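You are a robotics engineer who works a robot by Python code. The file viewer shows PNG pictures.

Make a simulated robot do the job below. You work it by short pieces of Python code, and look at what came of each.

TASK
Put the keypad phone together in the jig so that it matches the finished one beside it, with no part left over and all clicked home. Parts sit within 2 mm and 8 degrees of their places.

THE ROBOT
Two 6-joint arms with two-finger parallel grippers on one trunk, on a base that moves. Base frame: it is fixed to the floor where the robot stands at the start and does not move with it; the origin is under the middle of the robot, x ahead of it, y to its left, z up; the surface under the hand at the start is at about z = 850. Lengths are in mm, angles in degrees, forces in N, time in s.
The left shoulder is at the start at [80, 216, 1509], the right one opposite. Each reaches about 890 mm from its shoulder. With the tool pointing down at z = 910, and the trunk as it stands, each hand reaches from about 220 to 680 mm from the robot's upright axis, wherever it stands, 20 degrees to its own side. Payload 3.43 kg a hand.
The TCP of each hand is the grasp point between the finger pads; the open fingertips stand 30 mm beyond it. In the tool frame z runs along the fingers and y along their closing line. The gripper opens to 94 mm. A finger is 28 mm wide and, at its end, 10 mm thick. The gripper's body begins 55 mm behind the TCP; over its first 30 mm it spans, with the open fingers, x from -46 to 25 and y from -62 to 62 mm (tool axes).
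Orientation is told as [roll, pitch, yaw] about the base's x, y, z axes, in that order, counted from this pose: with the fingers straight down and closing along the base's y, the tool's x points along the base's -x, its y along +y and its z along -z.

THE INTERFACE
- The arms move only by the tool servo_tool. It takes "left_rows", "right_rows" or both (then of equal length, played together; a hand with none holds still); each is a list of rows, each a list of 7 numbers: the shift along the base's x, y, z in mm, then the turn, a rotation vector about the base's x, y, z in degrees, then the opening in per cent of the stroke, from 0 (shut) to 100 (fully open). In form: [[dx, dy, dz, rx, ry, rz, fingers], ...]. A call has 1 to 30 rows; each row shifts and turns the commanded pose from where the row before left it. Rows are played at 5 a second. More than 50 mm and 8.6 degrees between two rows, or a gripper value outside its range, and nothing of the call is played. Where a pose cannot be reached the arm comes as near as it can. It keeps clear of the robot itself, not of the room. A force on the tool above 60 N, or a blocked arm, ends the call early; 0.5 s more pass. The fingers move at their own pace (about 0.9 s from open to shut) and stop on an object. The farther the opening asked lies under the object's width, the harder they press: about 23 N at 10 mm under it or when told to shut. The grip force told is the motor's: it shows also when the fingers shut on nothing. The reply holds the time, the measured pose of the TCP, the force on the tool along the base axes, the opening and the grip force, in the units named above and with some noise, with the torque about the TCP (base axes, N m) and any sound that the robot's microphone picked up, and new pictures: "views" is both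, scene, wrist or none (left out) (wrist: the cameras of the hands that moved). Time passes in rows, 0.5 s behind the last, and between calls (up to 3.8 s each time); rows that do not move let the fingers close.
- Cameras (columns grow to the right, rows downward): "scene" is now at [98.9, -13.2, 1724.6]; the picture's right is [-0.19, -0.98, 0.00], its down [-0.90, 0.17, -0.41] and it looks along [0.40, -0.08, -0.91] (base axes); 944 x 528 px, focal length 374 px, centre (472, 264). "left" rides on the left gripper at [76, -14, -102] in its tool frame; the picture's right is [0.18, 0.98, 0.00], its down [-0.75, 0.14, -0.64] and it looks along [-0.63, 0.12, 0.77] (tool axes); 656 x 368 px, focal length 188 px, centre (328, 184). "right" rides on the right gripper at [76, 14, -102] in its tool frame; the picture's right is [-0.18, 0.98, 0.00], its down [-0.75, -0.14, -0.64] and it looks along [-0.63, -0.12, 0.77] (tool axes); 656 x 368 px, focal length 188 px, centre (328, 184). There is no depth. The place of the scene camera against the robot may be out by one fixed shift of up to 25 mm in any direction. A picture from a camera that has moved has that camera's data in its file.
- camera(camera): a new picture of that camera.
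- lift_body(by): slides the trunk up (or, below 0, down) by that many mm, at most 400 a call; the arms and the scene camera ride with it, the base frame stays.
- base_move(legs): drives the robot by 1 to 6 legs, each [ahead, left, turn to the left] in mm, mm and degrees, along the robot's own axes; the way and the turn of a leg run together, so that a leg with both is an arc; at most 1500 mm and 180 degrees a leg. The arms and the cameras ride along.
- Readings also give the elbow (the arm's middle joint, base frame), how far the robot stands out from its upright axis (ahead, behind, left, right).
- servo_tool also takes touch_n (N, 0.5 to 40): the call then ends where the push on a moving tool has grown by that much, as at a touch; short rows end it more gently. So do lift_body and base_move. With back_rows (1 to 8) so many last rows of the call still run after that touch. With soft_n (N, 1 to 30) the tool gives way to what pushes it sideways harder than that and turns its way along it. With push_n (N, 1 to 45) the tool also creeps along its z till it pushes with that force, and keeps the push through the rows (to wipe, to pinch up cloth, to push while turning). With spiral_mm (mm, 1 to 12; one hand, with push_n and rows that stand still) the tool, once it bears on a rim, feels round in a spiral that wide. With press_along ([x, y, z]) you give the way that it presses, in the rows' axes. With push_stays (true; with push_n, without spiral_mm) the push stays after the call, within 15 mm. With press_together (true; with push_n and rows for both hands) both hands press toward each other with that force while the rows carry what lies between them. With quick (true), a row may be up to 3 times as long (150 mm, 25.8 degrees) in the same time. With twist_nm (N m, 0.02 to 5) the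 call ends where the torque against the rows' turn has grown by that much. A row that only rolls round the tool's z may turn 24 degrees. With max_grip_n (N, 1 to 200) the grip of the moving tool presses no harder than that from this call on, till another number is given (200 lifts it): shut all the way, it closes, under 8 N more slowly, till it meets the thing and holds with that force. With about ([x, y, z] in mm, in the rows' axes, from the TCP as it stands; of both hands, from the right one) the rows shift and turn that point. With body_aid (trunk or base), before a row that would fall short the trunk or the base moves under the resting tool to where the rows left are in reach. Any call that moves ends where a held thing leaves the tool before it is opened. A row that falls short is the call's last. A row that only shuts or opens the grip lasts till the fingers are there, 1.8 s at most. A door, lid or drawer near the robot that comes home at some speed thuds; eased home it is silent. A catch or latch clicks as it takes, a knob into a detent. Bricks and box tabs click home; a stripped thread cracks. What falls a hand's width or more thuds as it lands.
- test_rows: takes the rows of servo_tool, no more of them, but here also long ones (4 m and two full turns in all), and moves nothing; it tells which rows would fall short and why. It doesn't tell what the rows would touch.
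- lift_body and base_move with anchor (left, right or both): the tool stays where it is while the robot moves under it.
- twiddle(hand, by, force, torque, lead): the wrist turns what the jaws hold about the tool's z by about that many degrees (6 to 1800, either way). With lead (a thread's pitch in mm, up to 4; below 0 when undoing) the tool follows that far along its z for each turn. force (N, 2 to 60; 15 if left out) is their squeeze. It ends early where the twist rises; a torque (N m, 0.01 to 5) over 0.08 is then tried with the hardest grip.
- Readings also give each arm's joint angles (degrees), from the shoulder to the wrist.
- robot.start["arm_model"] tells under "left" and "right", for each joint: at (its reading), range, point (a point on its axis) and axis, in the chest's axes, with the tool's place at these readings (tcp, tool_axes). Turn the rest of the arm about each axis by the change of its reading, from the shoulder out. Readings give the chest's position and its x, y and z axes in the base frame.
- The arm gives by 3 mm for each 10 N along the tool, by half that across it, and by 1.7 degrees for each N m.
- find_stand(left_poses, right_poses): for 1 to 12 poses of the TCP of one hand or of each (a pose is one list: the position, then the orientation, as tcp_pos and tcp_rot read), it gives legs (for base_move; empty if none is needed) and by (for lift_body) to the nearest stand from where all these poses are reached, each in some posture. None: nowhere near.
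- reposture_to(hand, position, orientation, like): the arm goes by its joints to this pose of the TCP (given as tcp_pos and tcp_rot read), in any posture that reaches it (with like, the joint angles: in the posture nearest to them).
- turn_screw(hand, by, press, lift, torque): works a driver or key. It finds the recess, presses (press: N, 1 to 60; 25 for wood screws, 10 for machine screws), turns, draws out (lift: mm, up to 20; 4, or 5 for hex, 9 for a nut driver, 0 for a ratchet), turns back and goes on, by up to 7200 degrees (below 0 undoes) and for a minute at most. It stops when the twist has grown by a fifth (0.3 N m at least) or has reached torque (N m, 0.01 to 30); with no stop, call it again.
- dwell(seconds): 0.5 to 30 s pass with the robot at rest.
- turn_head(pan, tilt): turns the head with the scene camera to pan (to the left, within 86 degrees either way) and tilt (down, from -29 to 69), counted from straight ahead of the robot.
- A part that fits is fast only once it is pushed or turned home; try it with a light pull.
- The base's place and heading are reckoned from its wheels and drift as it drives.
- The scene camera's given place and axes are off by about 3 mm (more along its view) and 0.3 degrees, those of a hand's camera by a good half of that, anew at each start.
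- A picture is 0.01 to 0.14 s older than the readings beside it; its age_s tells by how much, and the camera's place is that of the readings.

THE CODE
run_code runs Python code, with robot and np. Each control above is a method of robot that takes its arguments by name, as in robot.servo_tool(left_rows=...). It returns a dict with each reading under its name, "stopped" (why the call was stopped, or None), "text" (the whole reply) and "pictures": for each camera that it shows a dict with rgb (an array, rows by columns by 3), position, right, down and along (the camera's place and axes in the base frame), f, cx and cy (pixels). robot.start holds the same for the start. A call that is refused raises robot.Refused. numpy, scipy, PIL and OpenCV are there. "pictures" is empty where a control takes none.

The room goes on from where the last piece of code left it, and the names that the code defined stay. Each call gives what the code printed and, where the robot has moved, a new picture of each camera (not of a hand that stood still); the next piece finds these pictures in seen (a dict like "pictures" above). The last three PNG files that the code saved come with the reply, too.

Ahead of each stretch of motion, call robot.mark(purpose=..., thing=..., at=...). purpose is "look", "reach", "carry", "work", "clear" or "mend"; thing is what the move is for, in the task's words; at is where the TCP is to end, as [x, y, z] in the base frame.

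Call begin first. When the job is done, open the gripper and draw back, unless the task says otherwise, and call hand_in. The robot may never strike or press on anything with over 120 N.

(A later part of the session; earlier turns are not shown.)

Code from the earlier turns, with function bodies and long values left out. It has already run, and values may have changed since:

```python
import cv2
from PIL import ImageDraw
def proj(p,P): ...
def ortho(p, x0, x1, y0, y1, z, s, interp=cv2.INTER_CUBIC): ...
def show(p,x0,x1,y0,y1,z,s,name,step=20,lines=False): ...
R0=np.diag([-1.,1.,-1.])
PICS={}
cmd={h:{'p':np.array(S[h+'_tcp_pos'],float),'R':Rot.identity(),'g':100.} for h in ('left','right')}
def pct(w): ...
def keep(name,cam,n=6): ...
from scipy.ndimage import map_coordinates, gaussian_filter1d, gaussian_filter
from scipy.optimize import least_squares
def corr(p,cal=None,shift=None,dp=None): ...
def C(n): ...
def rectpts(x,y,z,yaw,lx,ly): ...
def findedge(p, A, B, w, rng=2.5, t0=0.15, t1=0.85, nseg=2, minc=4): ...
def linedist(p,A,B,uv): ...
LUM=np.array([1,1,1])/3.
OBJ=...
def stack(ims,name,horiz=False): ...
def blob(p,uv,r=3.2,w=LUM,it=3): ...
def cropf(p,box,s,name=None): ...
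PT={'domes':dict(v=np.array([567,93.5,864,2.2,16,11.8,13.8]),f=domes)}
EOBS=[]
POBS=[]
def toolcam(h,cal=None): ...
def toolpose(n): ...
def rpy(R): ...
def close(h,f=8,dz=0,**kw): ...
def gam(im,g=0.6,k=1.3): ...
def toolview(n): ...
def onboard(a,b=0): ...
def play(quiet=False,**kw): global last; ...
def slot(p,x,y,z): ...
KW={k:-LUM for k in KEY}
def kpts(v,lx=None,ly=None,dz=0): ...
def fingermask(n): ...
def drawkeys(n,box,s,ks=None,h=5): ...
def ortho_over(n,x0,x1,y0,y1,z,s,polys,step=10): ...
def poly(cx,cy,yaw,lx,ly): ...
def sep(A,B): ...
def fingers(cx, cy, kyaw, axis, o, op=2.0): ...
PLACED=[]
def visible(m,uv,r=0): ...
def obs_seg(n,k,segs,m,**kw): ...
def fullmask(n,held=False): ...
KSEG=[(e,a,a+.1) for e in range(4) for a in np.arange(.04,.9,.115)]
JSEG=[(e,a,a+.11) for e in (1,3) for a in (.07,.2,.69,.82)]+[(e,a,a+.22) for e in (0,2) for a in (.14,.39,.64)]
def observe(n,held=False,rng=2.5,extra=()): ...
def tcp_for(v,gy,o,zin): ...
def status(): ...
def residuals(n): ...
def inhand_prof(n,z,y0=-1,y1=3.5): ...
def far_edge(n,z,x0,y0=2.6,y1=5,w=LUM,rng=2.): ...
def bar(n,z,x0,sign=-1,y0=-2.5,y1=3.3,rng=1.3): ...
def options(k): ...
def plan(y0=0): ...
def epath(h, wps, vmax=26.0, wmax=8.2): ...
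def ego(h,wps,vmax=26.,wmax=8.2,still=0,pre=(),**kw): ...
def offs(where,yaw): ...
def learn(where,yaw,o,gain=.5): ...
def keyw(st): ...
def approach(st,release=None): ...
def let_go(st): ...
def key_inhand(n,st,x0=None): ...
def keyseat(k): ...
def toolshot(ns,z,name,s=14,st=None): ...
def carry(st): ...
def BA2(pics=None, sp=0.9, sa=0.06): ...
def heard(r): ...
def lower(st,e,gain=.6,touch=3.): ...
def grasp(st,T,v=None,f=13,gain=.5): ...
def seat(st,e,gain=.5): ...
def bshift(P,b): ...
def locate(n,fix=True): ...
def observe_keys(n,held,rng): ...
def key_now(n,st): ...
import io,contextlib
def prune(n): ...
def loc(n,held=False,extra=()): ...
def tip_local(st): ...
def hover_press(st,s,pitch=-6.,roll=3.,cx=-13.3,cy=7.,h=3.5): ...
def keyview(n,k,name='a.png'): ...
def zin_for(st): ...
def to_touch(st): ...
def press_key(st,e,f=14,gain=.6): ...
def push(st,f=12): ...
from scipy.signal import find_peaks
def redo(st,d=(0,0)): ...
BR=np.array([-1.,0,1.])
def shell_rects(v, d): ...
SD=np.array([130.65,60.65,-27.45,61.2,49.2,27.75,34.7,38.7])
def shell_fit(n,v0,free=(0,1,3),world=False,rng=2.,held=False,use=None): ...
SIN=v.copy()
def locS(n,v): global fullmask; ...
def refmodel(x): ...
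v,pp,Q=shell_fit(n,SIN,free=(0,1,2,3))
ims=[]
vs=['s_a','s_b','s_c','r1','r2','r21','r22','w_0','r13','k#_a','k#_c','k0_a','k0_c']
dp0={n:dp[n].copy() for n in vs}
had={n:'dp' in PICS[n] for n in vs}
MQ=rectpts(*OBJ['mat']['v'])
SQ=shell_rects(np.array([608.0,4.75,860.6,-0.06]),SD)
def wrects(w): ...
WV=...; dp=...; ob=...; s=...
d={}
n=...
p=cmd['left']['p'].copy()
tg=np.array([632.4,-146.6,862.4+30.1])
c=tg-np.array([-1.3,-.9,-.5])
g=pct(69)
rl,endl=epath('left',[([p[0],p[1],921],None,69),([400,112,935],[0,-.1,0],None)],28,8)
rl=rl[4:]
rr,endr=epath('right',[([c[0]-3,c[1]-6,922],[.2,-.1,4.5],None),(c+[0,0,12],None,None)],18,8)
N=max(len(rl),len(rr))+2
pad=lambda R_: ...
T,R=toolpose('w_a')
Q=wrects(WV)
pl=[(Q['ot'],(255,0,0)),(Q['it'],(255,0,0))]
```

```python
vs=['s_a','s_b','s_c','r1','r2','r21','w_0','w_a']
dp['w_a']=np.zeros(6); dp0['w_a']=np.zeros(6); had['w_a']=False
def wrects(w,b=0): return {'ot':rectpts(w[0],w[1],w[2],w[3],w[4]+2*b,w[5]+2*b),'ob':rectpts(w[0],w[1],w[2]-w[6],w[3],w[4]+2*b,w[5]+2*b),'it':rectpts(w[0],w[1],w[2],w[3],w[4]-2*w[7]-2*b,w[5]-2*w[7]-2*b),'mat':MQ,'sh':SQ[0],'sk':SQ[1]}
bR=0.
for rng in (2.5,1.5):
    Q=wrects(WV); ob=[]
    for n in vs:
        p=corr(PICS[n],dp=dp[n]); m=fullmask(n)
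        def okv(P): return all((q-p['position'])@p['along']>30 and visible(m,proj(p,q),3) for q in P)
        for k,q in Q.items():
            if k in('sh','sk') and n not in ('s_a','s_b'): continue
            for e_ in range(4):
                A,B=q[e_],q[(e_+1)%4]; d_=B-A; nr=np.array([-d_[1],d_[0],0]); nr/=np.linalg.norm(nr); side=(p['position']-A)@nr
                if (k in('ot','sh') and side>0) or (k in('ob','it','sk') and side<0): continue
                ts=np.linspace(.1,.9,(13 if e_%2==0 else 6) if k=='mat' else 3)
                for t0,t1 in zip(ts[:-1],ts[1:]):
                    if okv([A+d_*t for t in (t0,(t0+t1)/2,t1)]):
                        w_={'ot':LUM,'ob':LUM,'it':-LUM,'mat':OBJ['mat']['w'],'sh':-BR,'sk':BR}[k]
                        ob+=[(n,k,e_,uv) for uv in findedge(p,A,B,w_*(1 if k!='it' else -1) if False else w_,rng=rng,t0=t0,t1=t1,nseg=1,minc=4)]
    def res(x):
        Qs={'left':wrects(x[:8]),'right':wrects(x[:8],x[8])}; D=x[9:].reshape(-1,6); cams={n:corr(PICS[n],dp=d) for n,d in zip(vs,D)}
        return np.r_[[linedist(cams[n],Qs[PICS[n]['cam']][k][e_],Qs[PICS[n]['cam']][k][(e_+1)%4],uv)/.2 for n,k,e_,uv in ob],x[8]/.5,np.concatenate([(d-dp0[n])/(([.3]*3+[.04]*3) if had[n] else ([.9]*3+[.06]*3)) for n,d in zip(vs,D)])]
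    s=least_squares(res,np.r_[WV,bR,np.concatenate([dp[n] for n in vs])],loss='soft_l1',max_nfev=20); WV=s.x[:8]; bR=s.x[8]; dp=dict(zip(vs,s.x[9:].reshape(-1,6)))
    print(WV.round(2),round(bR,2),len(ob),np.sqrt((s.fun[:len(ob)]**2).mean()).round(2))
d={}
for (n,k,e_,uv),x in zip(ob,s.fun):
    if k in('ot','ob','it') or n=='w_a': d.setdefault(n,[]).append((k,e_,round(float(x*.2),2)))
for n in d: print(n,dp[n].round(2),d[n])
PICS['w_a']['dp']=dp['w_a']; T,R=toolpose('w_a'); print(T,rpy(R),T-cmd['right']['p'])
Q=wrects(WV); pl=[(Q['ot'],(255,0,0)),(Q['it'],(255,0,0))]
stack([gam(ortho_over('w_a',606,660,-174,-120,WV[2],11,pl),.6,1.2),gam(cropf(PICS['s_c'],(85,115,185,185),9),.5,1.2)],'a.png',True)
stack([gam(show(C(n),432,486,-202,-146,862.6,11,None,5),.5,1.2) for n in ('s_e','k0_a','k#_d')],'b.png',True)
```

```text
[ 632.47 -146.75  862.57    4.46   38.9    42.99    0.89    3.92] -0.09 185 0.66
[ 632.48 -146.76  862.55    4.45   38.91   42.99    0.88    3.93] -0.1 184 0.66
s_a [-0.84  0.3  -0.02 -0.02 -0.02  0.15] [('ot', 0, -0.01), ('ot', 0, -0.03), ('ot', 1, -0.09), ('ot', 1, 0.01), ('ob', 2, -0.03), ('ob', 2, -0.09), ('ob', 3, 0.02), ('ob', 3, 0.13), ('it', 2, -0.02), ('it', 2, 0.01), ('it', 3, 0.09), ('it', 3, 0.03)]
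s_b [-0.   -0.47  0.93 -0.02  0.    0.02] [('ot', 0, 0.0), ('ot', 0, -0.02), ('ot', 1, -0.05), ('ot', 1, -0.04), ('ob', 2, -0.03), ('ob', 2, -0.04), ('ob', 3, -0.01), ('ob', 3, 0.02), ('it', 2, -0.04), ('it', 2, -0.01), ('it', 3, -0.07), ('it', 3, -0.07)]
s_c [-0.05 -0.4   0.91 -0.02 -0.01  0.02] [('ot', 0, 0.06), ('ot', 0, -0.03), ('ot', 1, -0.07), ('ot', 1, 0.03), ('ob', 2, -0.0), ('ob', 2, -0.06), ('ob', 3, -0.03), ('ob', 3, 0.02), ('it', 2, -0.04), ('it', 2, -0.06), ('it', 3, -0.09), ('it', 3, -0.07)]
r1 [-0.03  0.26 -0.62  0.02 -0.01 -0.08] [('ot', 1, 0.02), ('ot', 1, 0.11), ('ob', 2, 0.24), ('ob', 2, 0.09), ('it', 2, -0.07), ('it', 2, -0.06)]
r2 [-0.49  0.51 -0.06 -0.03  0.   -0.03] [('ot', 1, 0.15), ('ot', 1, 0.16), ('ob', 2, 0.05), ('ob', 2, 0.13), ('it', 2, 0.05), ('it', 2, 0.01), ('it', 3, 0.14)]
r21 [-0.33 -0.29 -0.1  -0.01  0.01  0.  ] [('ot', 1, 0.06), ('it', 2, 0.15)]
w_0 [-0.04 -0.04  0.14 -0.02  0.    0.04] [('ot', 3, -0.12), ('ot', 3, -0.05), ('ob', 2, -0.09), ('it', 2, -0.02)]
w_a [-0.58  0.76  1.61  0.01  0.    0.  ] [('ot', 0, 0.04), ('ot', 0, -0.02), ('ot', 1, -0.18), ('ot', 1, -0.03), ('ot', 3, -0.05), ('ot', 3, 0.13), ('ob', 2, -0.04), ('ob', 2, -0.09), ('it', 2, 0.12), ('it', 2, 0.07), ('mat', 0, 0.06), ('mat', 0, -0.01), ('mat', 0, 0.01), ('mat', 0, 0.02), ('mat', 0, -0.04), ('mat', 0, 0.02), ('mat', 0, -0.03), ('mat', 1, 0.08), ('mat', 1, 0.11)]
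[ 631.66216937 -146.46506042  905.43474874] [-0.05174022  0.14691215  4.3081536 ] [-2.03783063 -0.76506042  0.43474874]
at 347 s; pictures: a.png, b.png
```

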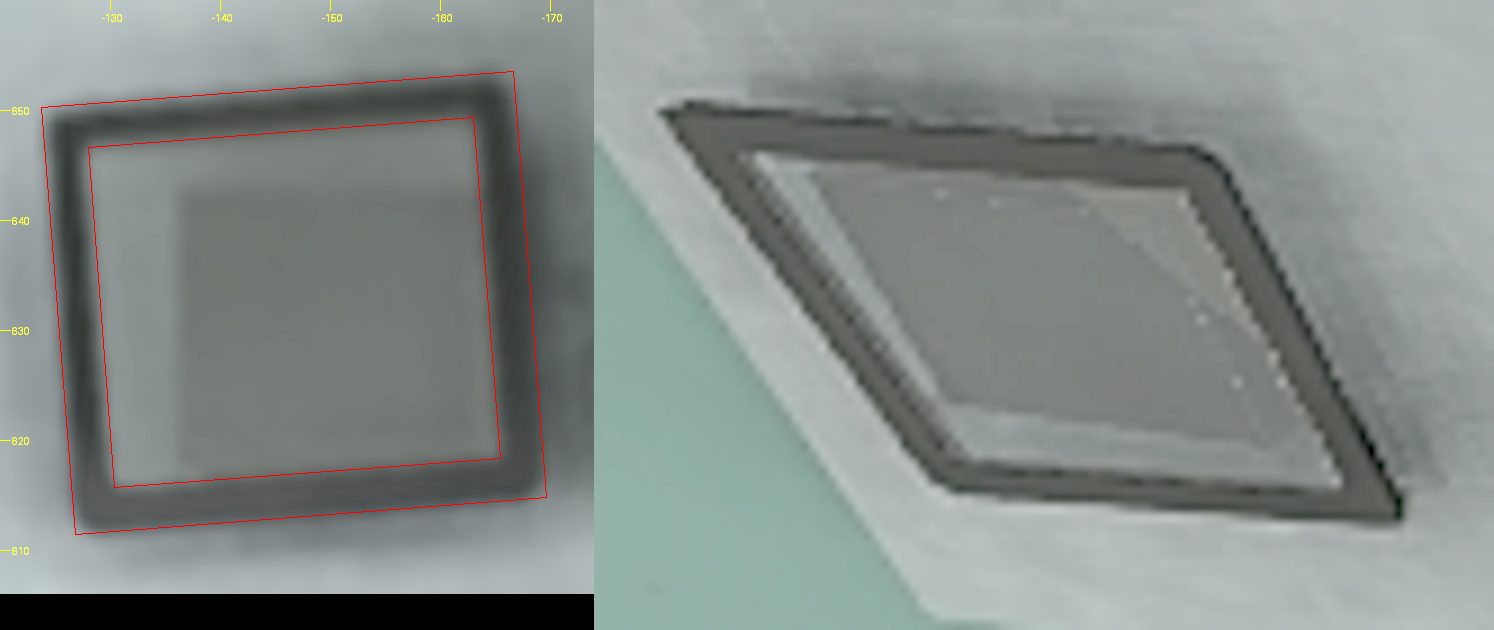

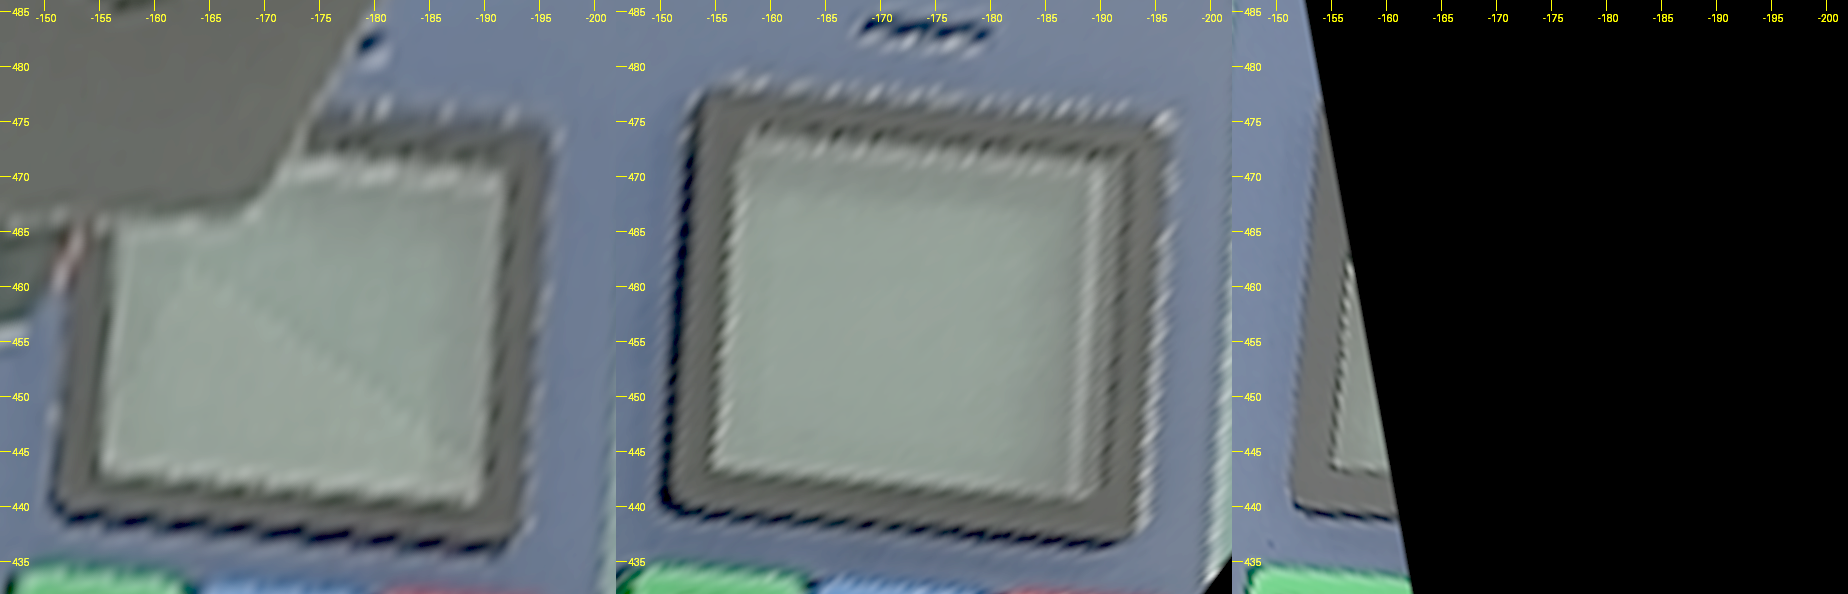

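```python
def win_fit(n,v0,free=(0,1,2,3),rng=2.,use=None,cam='right'):
    p=dict(C(n)); m=fullmask(n); t=toolcam(p['cam']); p.update({k:R0@t[k] for k in ('position','right','down','along')})
    v=np.array(v0,float); free=list(free); W=lambda v:{k:q for k,q in wrects(np.r_[v,WV[4:]],bR).items() if k in('ot','ob','it')}
    for it in range(3):
        ob=[]
        for k,q in W(v).items():
            for e_ in range(4):
                if use and (k,e_) not in use: continue
                A,B=q[e_],q[(e_+1)%4]; d_=B-A; nr=np.array([-d_[1],d_[0],0]); nr/=np.linalg.norm(nr); side=(p['position']-A)@nr
                if (k=='ot' and side>0) or (k in('ob','it') and side<0): continue
                for t0,t1 in ((.12,.37),(.37,.63),(.63,.88)):
                    if all(visible(m,proj(p,A+d_*t),2) for t in (t0,t1)):
                        ob+=[(k,e_,uv) for uv in findedge(p,A,B,-LUM if k=='it' else LUM,rng=rng,t0=t0,t1=t1,nseg=1,minc=2)]
        def res(x):
            u=v.copy(); u[free]=x; Q=W(u); return np.array([linedist(p,Q[k][e_],Q[k][(e_+1)%4],uv) for k,e_,uv in ob])
        s=least_squares(res,v[free],loss='soft_l1',f_scale=.25); v[free]=s.x
    d={}
    for (k,e_,uv),x in zip(ob,s.fun): d.setdefault((k,e_),[]).append(round(float(x),2))
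    print(n,'window',v.round(2),d); return v
def winshot(n,v):
    Q=wrects(np.r_[v,WV[4:]]); tv=toolview(n); s=12
    im=gam(show(tv,-28,28,-32,32,v[2],s,None,4),.6,1.2); d=ImageDraw.Draw(im)
    for k in('ot','it'):
        q=np.vstack([Q[k],Q[k][:1]]); d.line([((32-y)*s,(28-x)*s) for x,y,z in q],fill=(255,0,0))
    return im
va=win_fit('w_a',[.8,-.3,-42.9,.15])
c=cmd['right']['p']+[.5,-.2,-12.0]
r=ego('right',[(c+[0,0,6],[.2,-.1,4.6],49),(c,None,None)],vmax=3.5,wmax=2.5,still=2,touch_n=4)
keep('w_b','right'); vb=win_fit('w_b',[0,0,-30.6,0]); T,R=toolpose('w_b'); print(T,T-cmd['right']['p'])
stack([winshot('w_a',va),winshot('w_b',vb)],'a.png',True)
```

```text
w_a window [  0.65  -0.41 -42.36  -0.01] {('ot', 0): [0.13, 0.07, 0.01], ('ot', 1): [-0.05, -0.87, 0.22], ('ot', 3): [-0.11, -0.01, 0.0], ('ob', 2): [0.04, -0.11, -0.08], ('it', 2): [0.14, 0.18, 0.02]}
t=348.6  | right p=[633.0, -146.7, 892.6] r=[0.0, 0.0, 4.4] F=[0.6, 0.2, 0.2] w=48.8 gf=0.0 
w_b window [  0.5   -0.37 -30.05  -0.01] {('ot', 0): [0.06, -0.0, -0.03], ('ot', 3): [-0.08, -0.02, 0.12], ('ob', 2): [-0.01, -0.09, -0.12], ('it', 2): [0.06, 0.12, 0.07]}
[ 631.93564659 -147.15793827  892.5402744 ] [-2.26435341 -1.25793827 -0.4597256 ]
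at 349 s; pictures: scene, right, a.png
```

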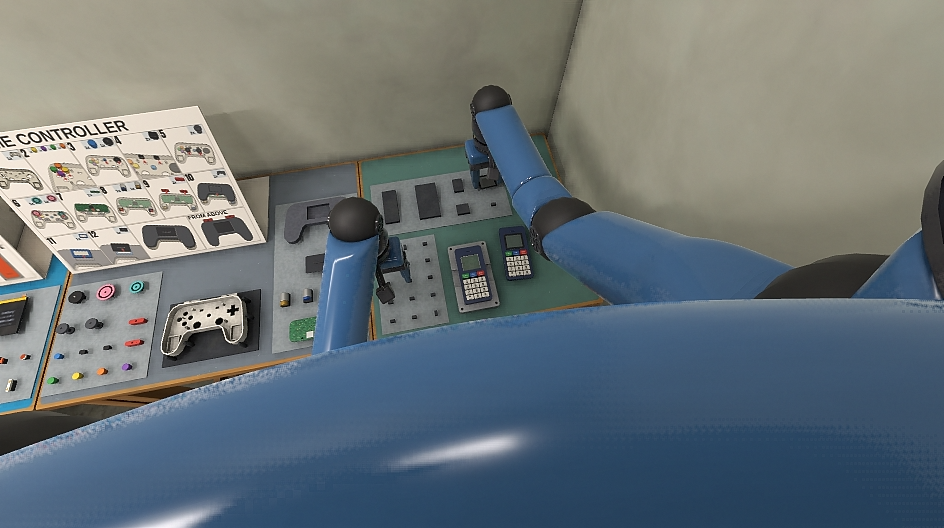

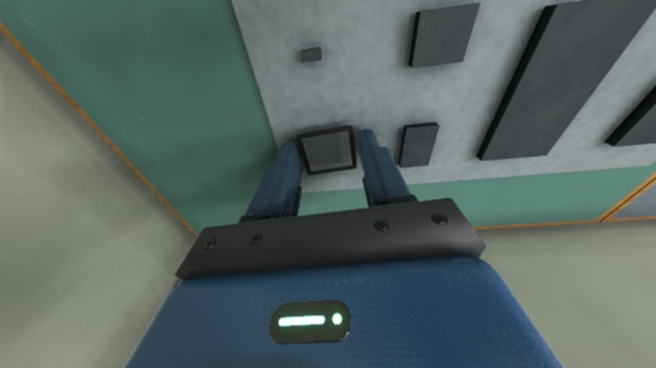

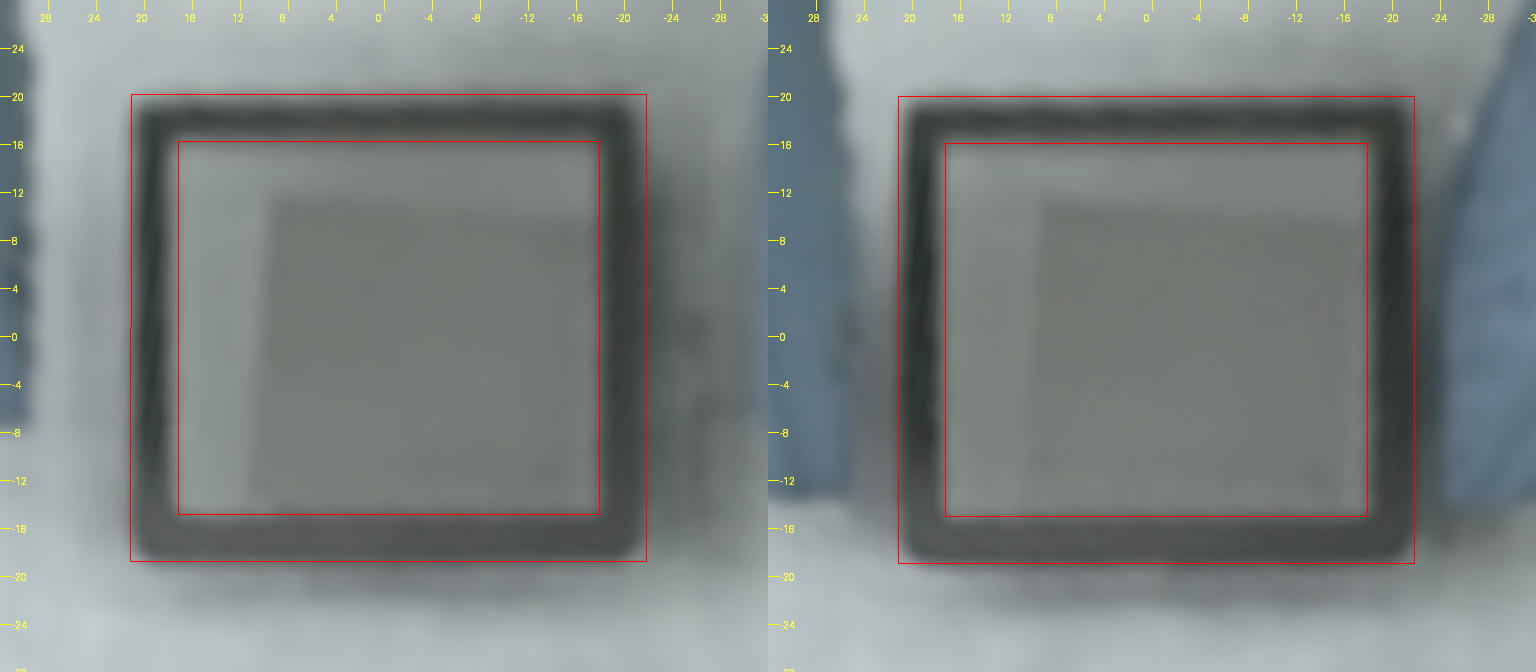

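```python
r=close('right',9)
keep('w_c','right'); vc=win_fit('w_c',vb); winshot('w_c',vc).save('a.png')
```

```text
t=349.6  | right p=[633.5, -146.7, 893.1] r=[0.0, 0.0, 4.4] F=[0.1, 0.0, -0.2] w=42.4 gf=9.4 
w_c window [  0.69 -82.98 -29.67   0.21] {}
at 350 s; pictures: scene, right, a.png
```

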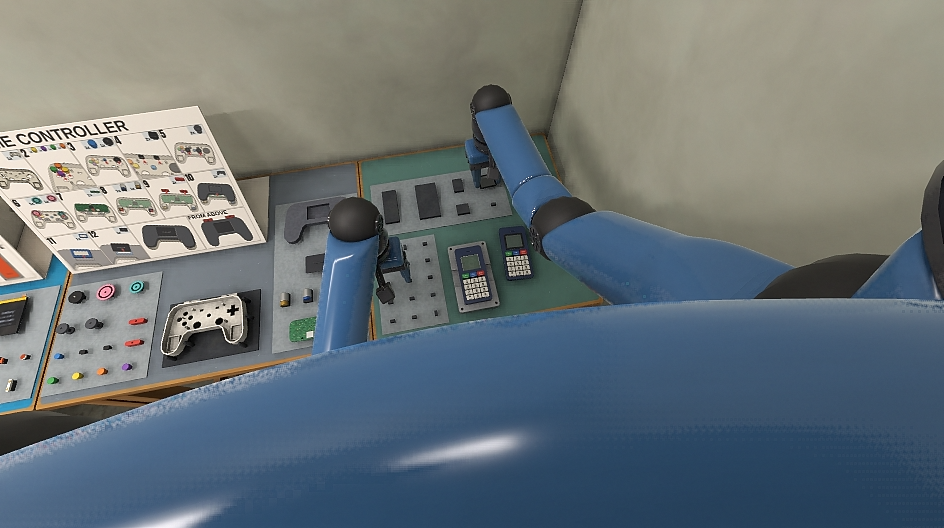

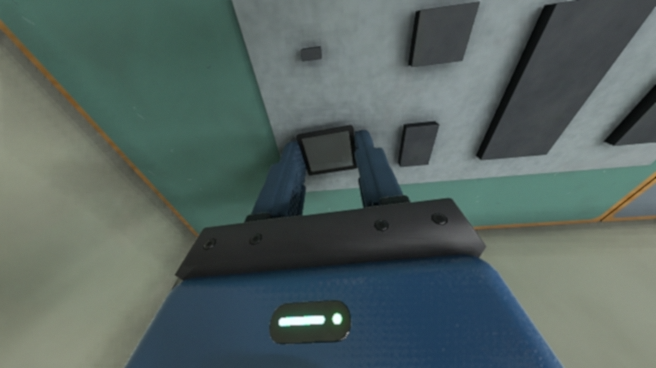

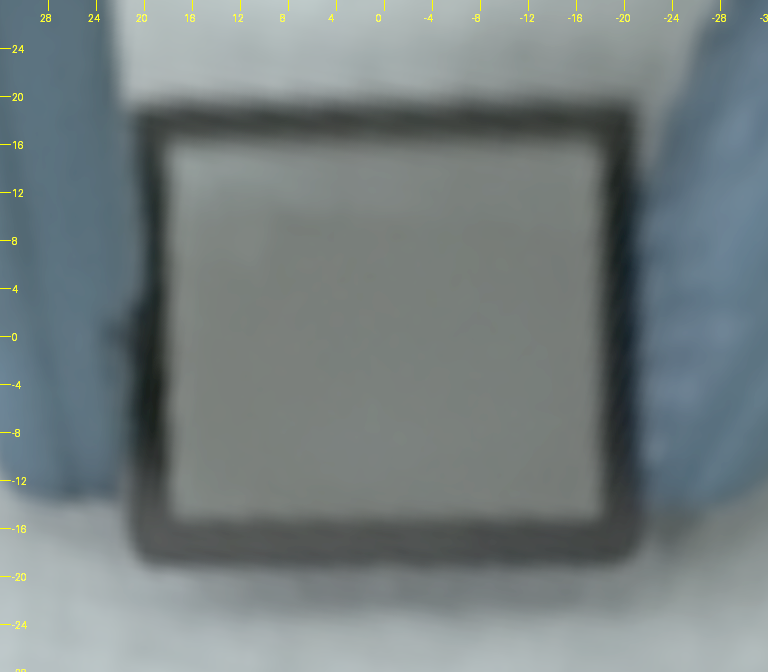

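```python
WIN=win_fit('w_c',[.5,-.1,-30.0,0],free=(0,3))
seatW=np.r_[onboard(80.2,0),872.1]; tg=bshift(seatW,[.35,.1,0])-WIN[:3]; print(tg)
robot.mark(purpose='carry',thing='window',at=list(tg))
c=tg-np.array([-1.3,-.9,-.6]); p=cmd['right']['p'].copy()
r=ego('right',[([p[0],p[1],p[2]+12],None,None),([p[0]-15,p[1]+5,921],None,None),([c[0]+10,c[1]-4,921],[.2,-.1,.35],None),(c+[0,0,8],None,None)],vmax=24,still=3)
n='w_d'; keep(n,'right'); keep('lp2','left')
def locW(n):
    P=PICS[n]; m=fullmask(n); t=toolcam('right'); t=dict(t); t.update({k:R0@t[k] for k in ('position','right','down','along')})
    cv2.fillConvexPoly(m,cv2.convexHull(np.round(proj(t,np.vstack([rectpts(WIN[0],0,WIN[2]+z,0,40,44) for z in (0,-3)]))).astype(np.int32)),1)
    for it,rng in enumerate((2.2,1.5,1.2)):
        p=C(n); b=P.get('bs',np.zeros(3)); K=[]
        for k in PLACED:
            if len(k)>1: continue
            q=bshift(kpts(keyseat(k)),b)
            for e_ in range(4):
                if all(visible(m,proj(p,q[e_]+(q[(e_+1)%4]-q[e_])*t_),2) for t_ in (.1,.5,.9)):
                    K+=[(k,e_,uv) for uv in findedge(p,q[e_],q[(e_+1)%4],KW[k],rng=min(rng,1.6),t0=.15,t1=.85,nseg=1,minc=4)]
        P['kobs']=K; POBS[:]=[o for o in POBS if o[0]!=n]; EOBS[:]=[o for o in EOBS if o[0]!=n]
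        for i,X in enumerate(PT['screws']['f'](PT['screws']['v'])):
            uv=proj(p,X); r_=2.8*p['f']/((X-p['position'])@p['along'])
            if visible(m,uv,int(r_*1.5)) and X[0]<400: POBS.append((n,'screws',i,blob(p,uv,r_*1.35+.7,-LUM)))
        obs_seg(n,'kmat',KSEG,m,rng=rng,minc=3)
        q=rectpts(*OBJ['jig']['v']); c_=p['position']; ok=[False,c_[1]>q[1,1],c_[0]>q[2,0]-3,c_[1]<q[0,1]]
        obs_seg(n,'jig',[s for s in JSEG if ok[s[0]]],m,rng=rng,minc=3)
        with contextlib.redirect_stdout(io.StringIO()): locate(n)
    T,R=locate(n); b=P['bs']; X=T+R@R0@WIN[:3]; e=bshift(seatW,b)-X; ey=PT['dj']['v'][3]+b[2]-(rpy(R)[2]+WIN[3])
    print('window to seat',e.round(2),'yaw',round(ey,2),'off',(T-cmd['right']['p']).round(2),'keys',len(K)); return e,ey
e,ey=locW(n); residuals(n)
def winview(n):
    b=PICS[n]['bs']; pl=[(bshift(kpts(keyseat(k2)),b),(255,0,0)) for k2 in PLACED]+[(bshift(rectpts(seatW[0],seatW[1],870.5,.28,34.7,38.7),b),(0,255,255))]
    return gam(ortho_over(n,335,455,-105,-25,871.85,8,pl),.7,1.1)
stack([winview(n),winshot(n,WIN)],'a.png',True)
```

```text
w_c window [  0.57  -0.1  -30.     0.19] {('ot', 0): [-0.07, -0.04, -0.06], ('ob', 2): [-0.11, -0.1, -0.15], ('it', 2): [0.06, 0.05, 0.1]}
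[419.74674575 -65.0488692  902.1       ]
t=352.9  | right p=[418.6, -64.1, 909.3] r=[0.2, 0.0, 0.0] F=[1.2, 0.4, -0.9] w=42.4 gf=8.8 
w_d tool [418.1  -65.76 908.53] [ 0.27  0.09 -0.08] board [ 0.1   0.07 -0.15] rms 0.97 59
window to seat [ 1.44  0.48 -6.43] yaw 0.02 off [-2.94 -1.62 -2.17] keys 47
{('kmat', 0): [0.01, 0.02, 0.05], ('kmat', 1): [-0.1, -0.14, -0.25], ('kmat', 3): [0.07, -0.0, -0.02], ('jig', 1): [0.1, 0.15], ('jig', 3): [-0.17]}
at 353 s; pictures: scene, right, a.png
```

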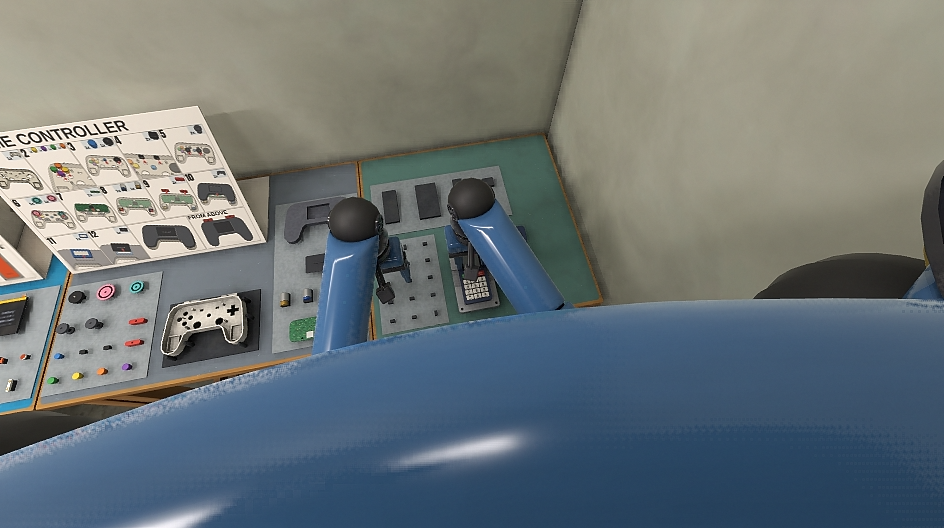

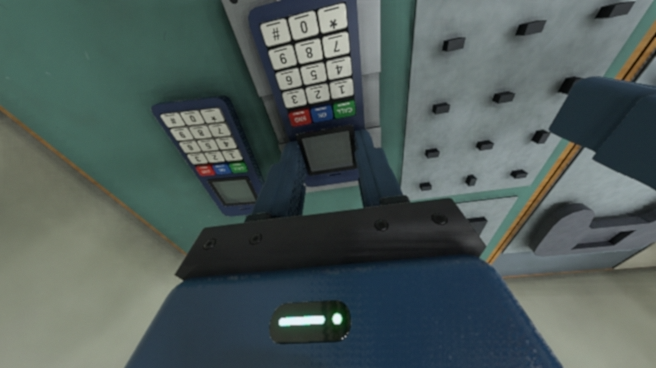

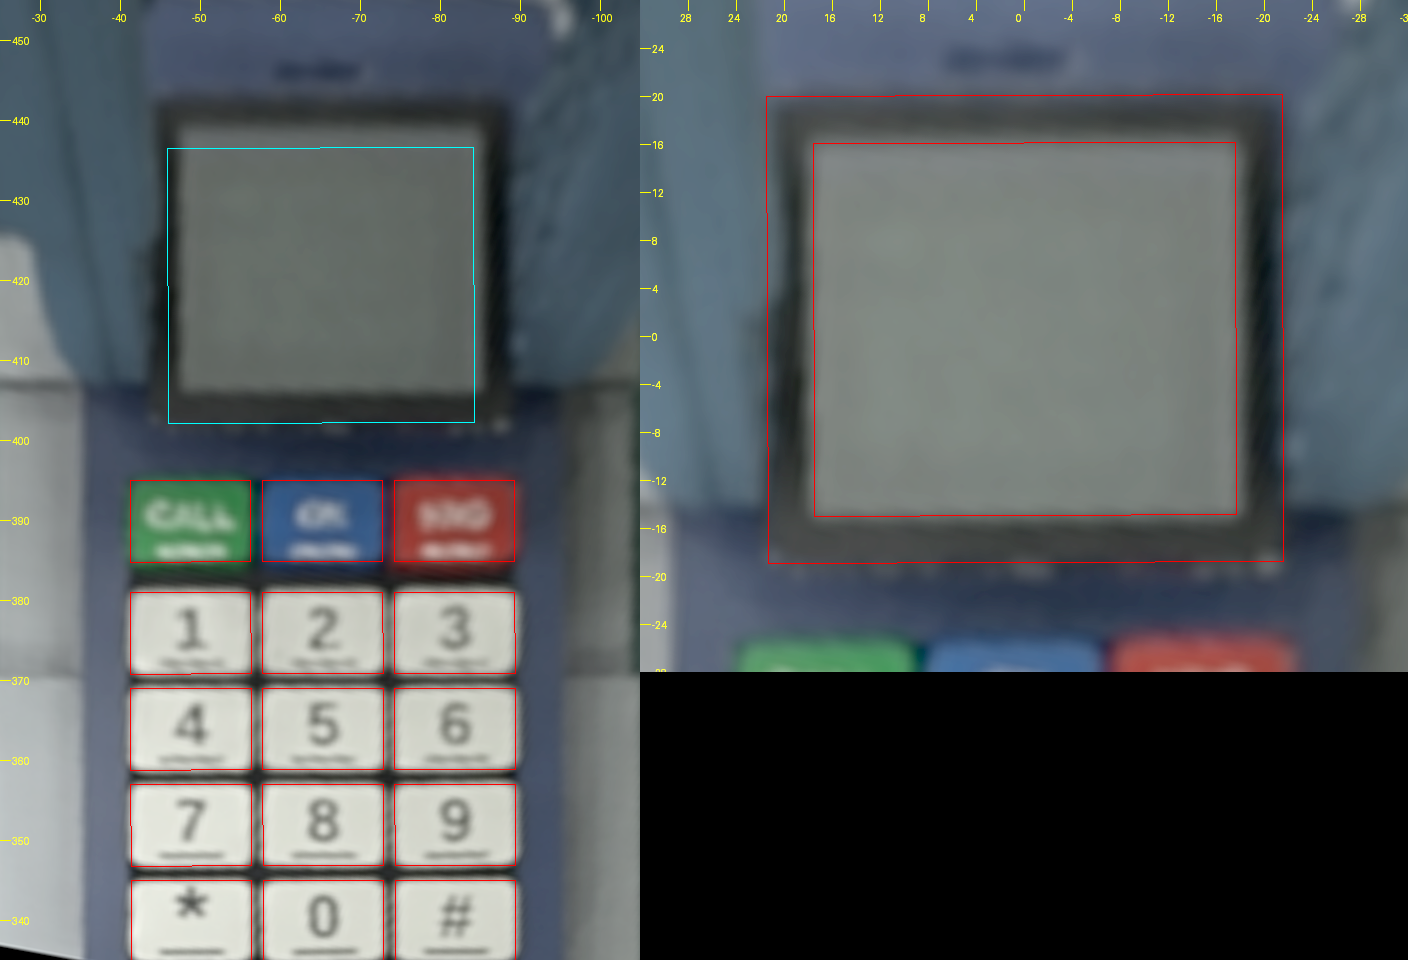

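```python
PICS['lp2']['dp']=PICS['lp']['dp']; PICS['lp2']['bs']=PICS['lp']['bs']
T,R=toolpose('w_d'); X=T+R@R0@WIN[:3]; print(X)
Q=wrects(np.r_[X,.1,WV[4:]]); op=bshift(rectpts(seatW[0],seatW[1],870.5,.28,34.7,38.7),PICS['w_d']['bs'])
pk=[(bshift(kpts(keyseat(k2)),PICS['w_d']['bs']),(255,255,0)) for k2 in PLACED]
stack([gam(ortho_over('lp2',365,455,-105,-25,878,10,[(Q['ot'],(255,0,0)),(Q['it'],(255,0,0))]+pk),.55,1.2),gam(ortho_over('lp',365,455,-105,-25,870.5,10,[(op,(255,0,0))]+pk),.55,1.2)],'a.png',True)
a=(ortho(toolview('w_d'),-12,-4,-26,26,WIN[2],10)@LUM).mean(0); ys=26-(np.arange(len(a))+.5)/10; g=gaussian_filter1d(a,3,order=1)
for s in (1,-1):
    pk_,_=find_peaks(s*g,height=.3); print(s,[(float(round(ys[i],2)),float(round(g[i],2))) for i in pk_])
a=(ortho(toolview('w_c'),-18,-16.5,-26,26,WIN[2],10)@LUM).mean(0); g=gaussian_filter1d(a,3,order=1)
for s in (1,-1):
    pk_,_=find_peaks(s*g,height=.3); print(s,[(float(round(ys[i],2)),float(round(g[i],2))) for i in pk_])
```

```text
[418.62112988 -65.72404127 878.53109986]
1 [(17.85, 3.07), (-15.95, 0.34), (-21.55, 1.65)]
-1 [(21.45, -1.54), (-18.15, -2.81)]
1 [(-21.45, 1.54), (-24.85, 0.55)]
-1 [(23.35, -0.33), (21.05, -2.88), (-23.05, -0.4)]
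at 353 s; pictures: a.png
```

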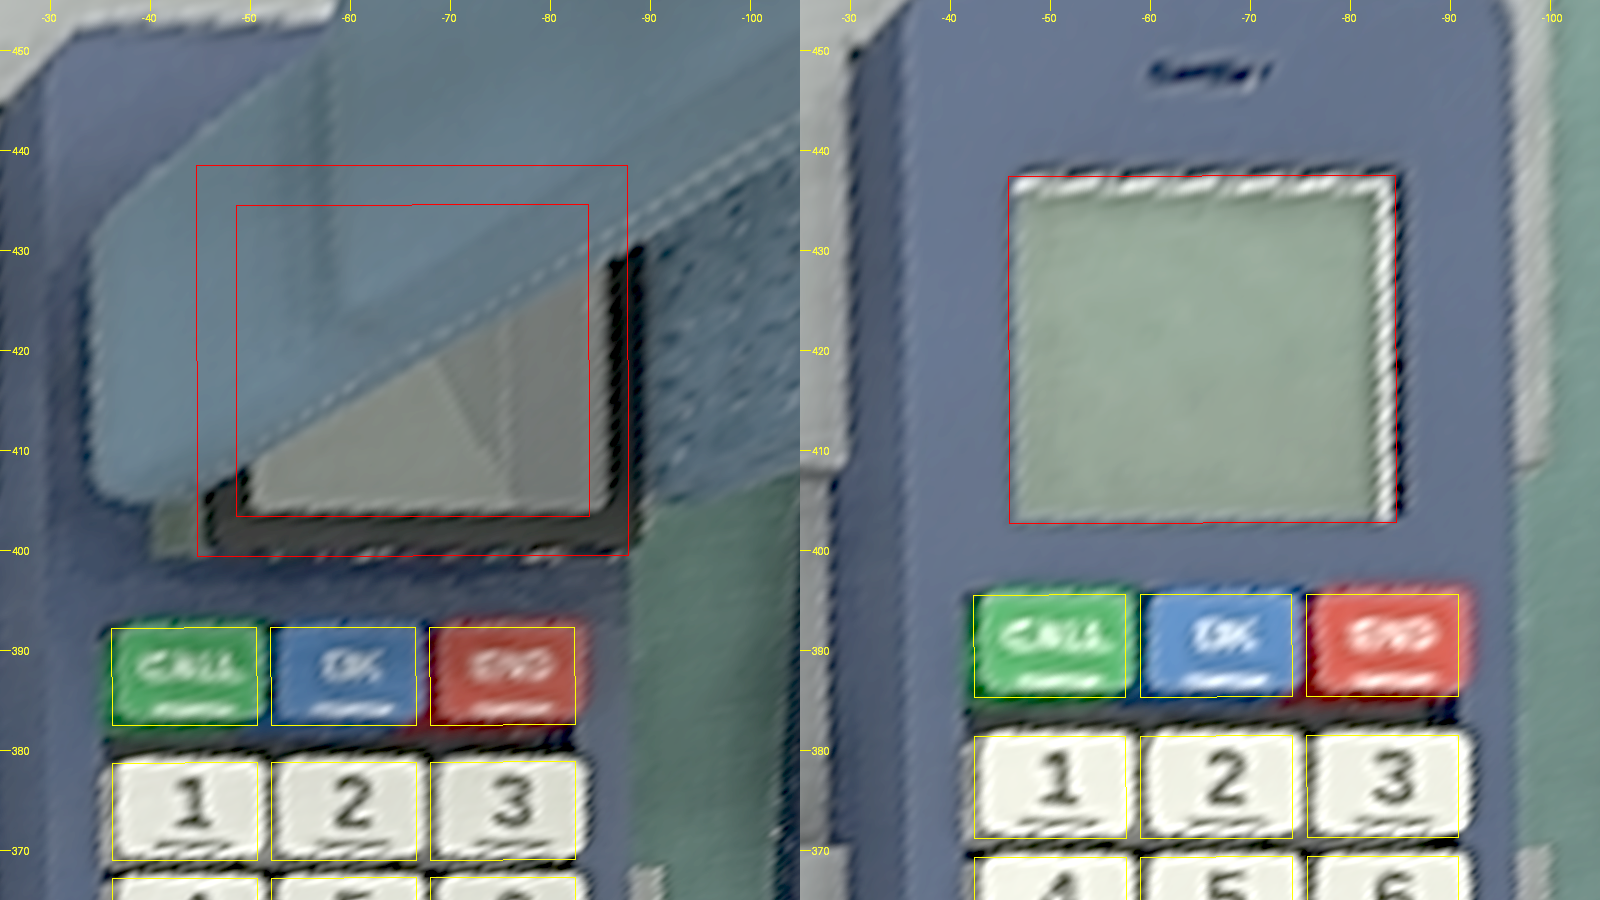

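```python
WIN[1]=-.17; WIN[0]=.45
g=cmd['right']['g']
r=play(right_rows=[[.6,.3,-1.2,0,0,0,g],[.2,.1,-1.2,0,0,0,g],[0,0,-.8,0,0,0,g],[0,0,0,0,0,0,g],[0,0,0,0,0,0,g]],touch_n=2.5)
n='w_e'; keep(n,'right'); keep('lp3','left'); e,ey=locW(n)
def leftcheck(nl,n,dx=.35,dy=-.5):
    PICS[nl]['dp']=PICS['lp']['dp']+[-dx,-dy,0,0,0,0]; T,R=toolpose(n); X=T+R@R0@WIN[:3]; b=PICS[n]['bs']
    Q=wrects(np.r_[X,.1,WV[4:]]); pk=[(bshift(kpts(keyseat(k2)),b),(255,255,0)) for k2 in PLACED]
    return gam(ortho_over(nl,375,445,-100,-30,X[2],12,[(Q['ot'],(255,0,0)),(Q['it'],(255,0,0))]+pk),.55,1.2)
stack([winview(n),leftcheck('lp3',n)],'a.png',True)
```

```text
t=354.1  | right p=[419.6, -65.0, 906.5] r=[0.2, 0.0, 0.1] F=[-0.5, 0.2, 0.0] w=42.4 gf=8.4 
w_e tool [419.43 -65.89 905.68] [0.26 0.04 0.  ] board [ 0.23  0.06 -0.06] rms 1.01 57
window to seat [ 0.33  0.7  -3.58] yaw 0.02 off [-2.41 -2.14 -1.82] keys 46
at 354 s; pictures: scene, a.png
```

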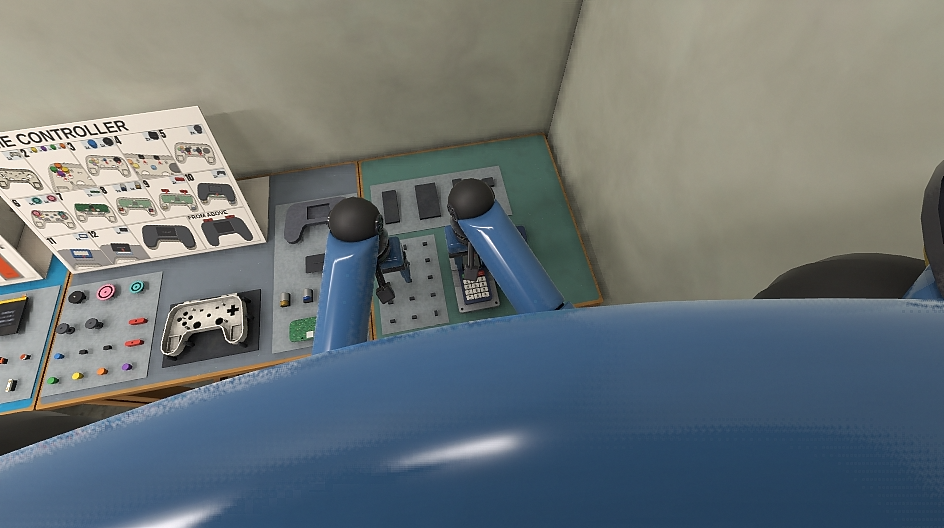

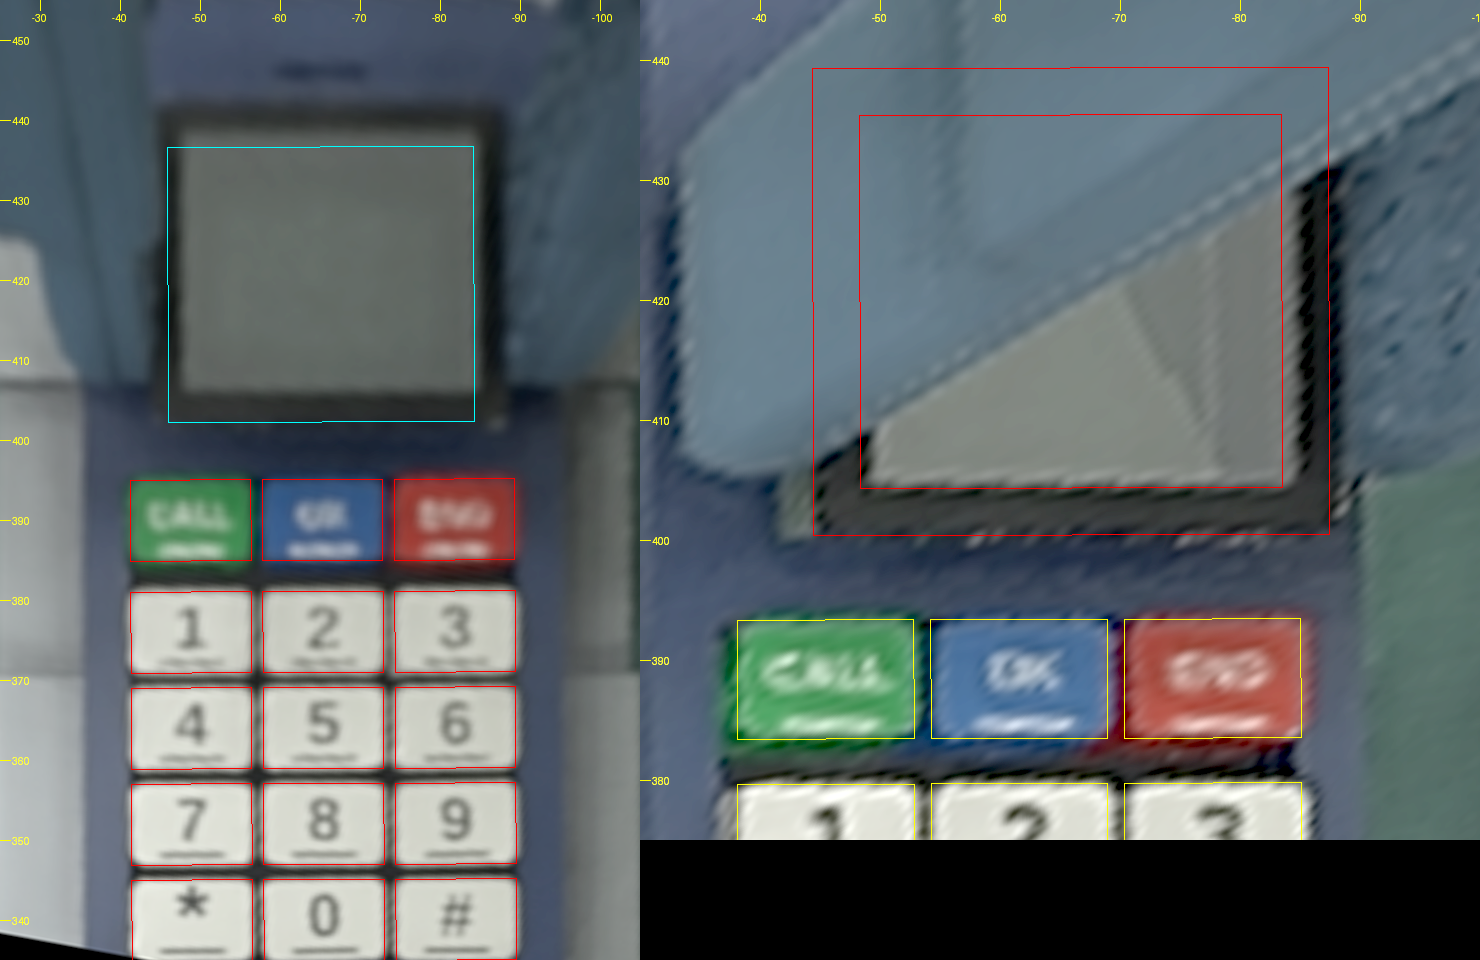

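```python
g=cmd['right']['g']
r=play(right_rows=[[.35,.55,-.4,0,0,0,g]]+[[0,0,-.45,0,0,0,g]]*15,touch_n=2.5)
n='w_f'; keep(n,'right'); keep('lp4','left'); e,ey=locW(n)
stack([winview(n),leftcheck('lp4',n)],'a.png',True)
```

```text
t=356.7 stopped in row 10 (right hand): the force on the tool changed by as mu | right p=[418.6, -64.2, 901.5] r=[0.2, 0.0, 0.0] F=[0.0, -0.3, 1.4] w=42.4 gf=8.4 
w_f tool [419.28 -64.59 902.29] [0.23 0.11 0.01] board [ 0.39  0.06 -0.05] rms 1.0 57
window to seat [ 0.68 -0.56 -0.19] yaw 0.03 off [-2.92 -1.39  0.79] keys 46
at 357 s; pictures: scene, right, a.png
```

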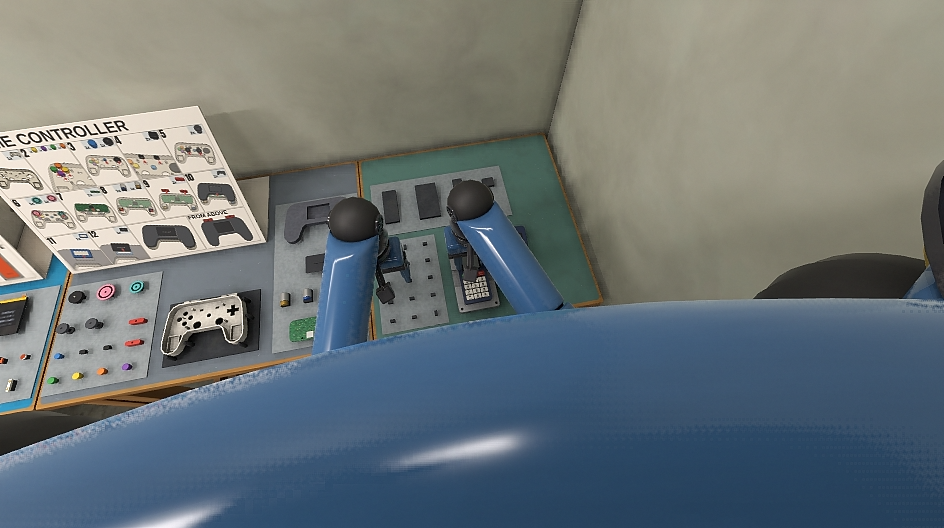

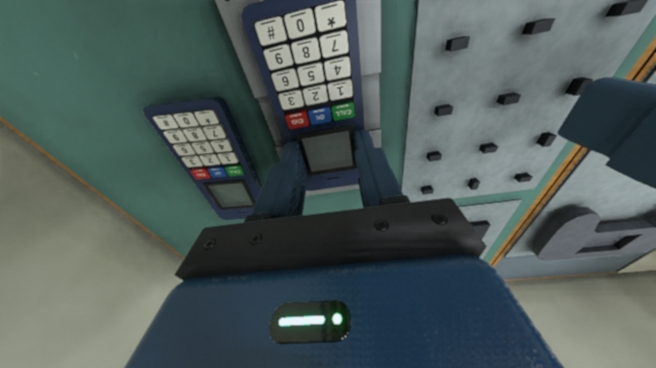

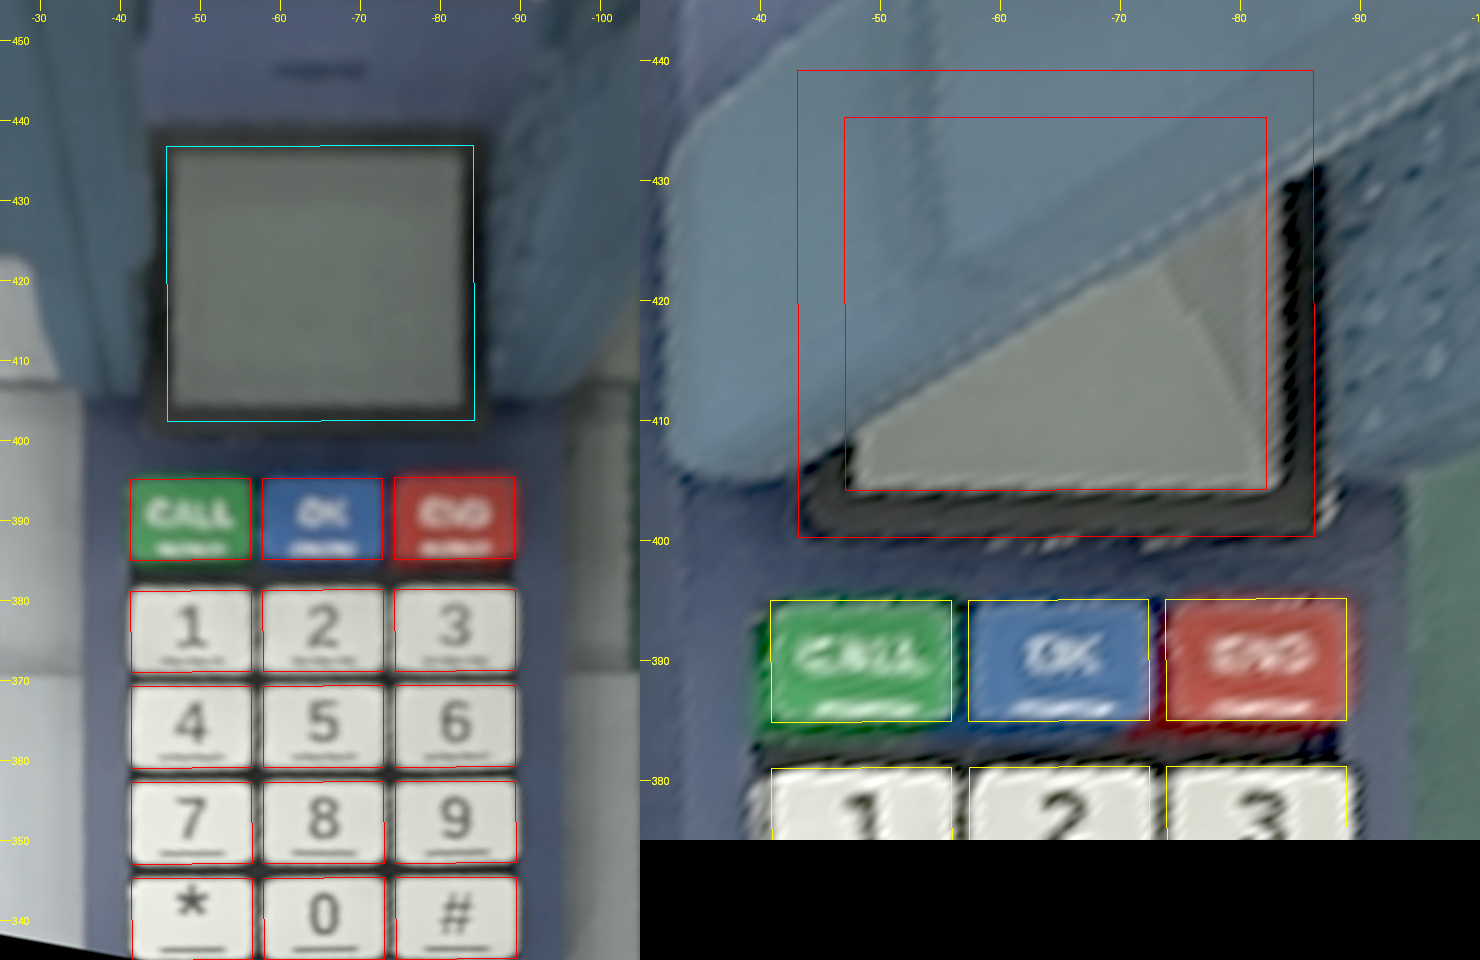

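```python
robot.mark(purpose='work',thing='window',at=[420,-65.3,904.3])
g=pct(46.5); g2=pct(30)
r=play(right_rows=[[0,0,0,0,0,0,g],[0,0,3.5,0,0,0,g],[.3,-.2,3.5,0,0,0,g],[.2,-.2,1,0,0,0,g2],[0,0,0,0,0,0,g2]])
n='w_g'; keep(n,'right'); keep('lp5','left'); e,ey=locW(n)
b=PICS[n]['bs']; Qs=wrects(np.r_[bshift(seatW,b),.2,WV[4:]]); pl=[(Qs['ot'],(255,0,0)),(Qs['it'],(255,0,0))]
PICS['lp5']['dp']=PICS['lp4']['dp']
stack([gam(ortho_over(n,385,450,-100,-30,872.1,12,pl),.6,1.2),gam(ortho_over('lp5',385,450,-100,-30,872.1,12,pl),.55,1.2)],'a.png',True)
```

```text
t=358.6  | right p=[419.7, -65.6, 911.5] r=[0.2, 0.0, 0.0] F=[0.1, -0.7, 0.7] w=34.5 gf=0.0 
w_g tool [419.79 -64.66 910.62] [ 0.2   0.13 -0.05] board [ 0.41 -0.07 -0.1 ] rms 0.94 63
window to seat [ 0.2  -0.64 -8.52] yaw 0.04 off [-2.91 -1.06  1.12] keys 46
at 359 s; pictures: scene, right, a.png
```

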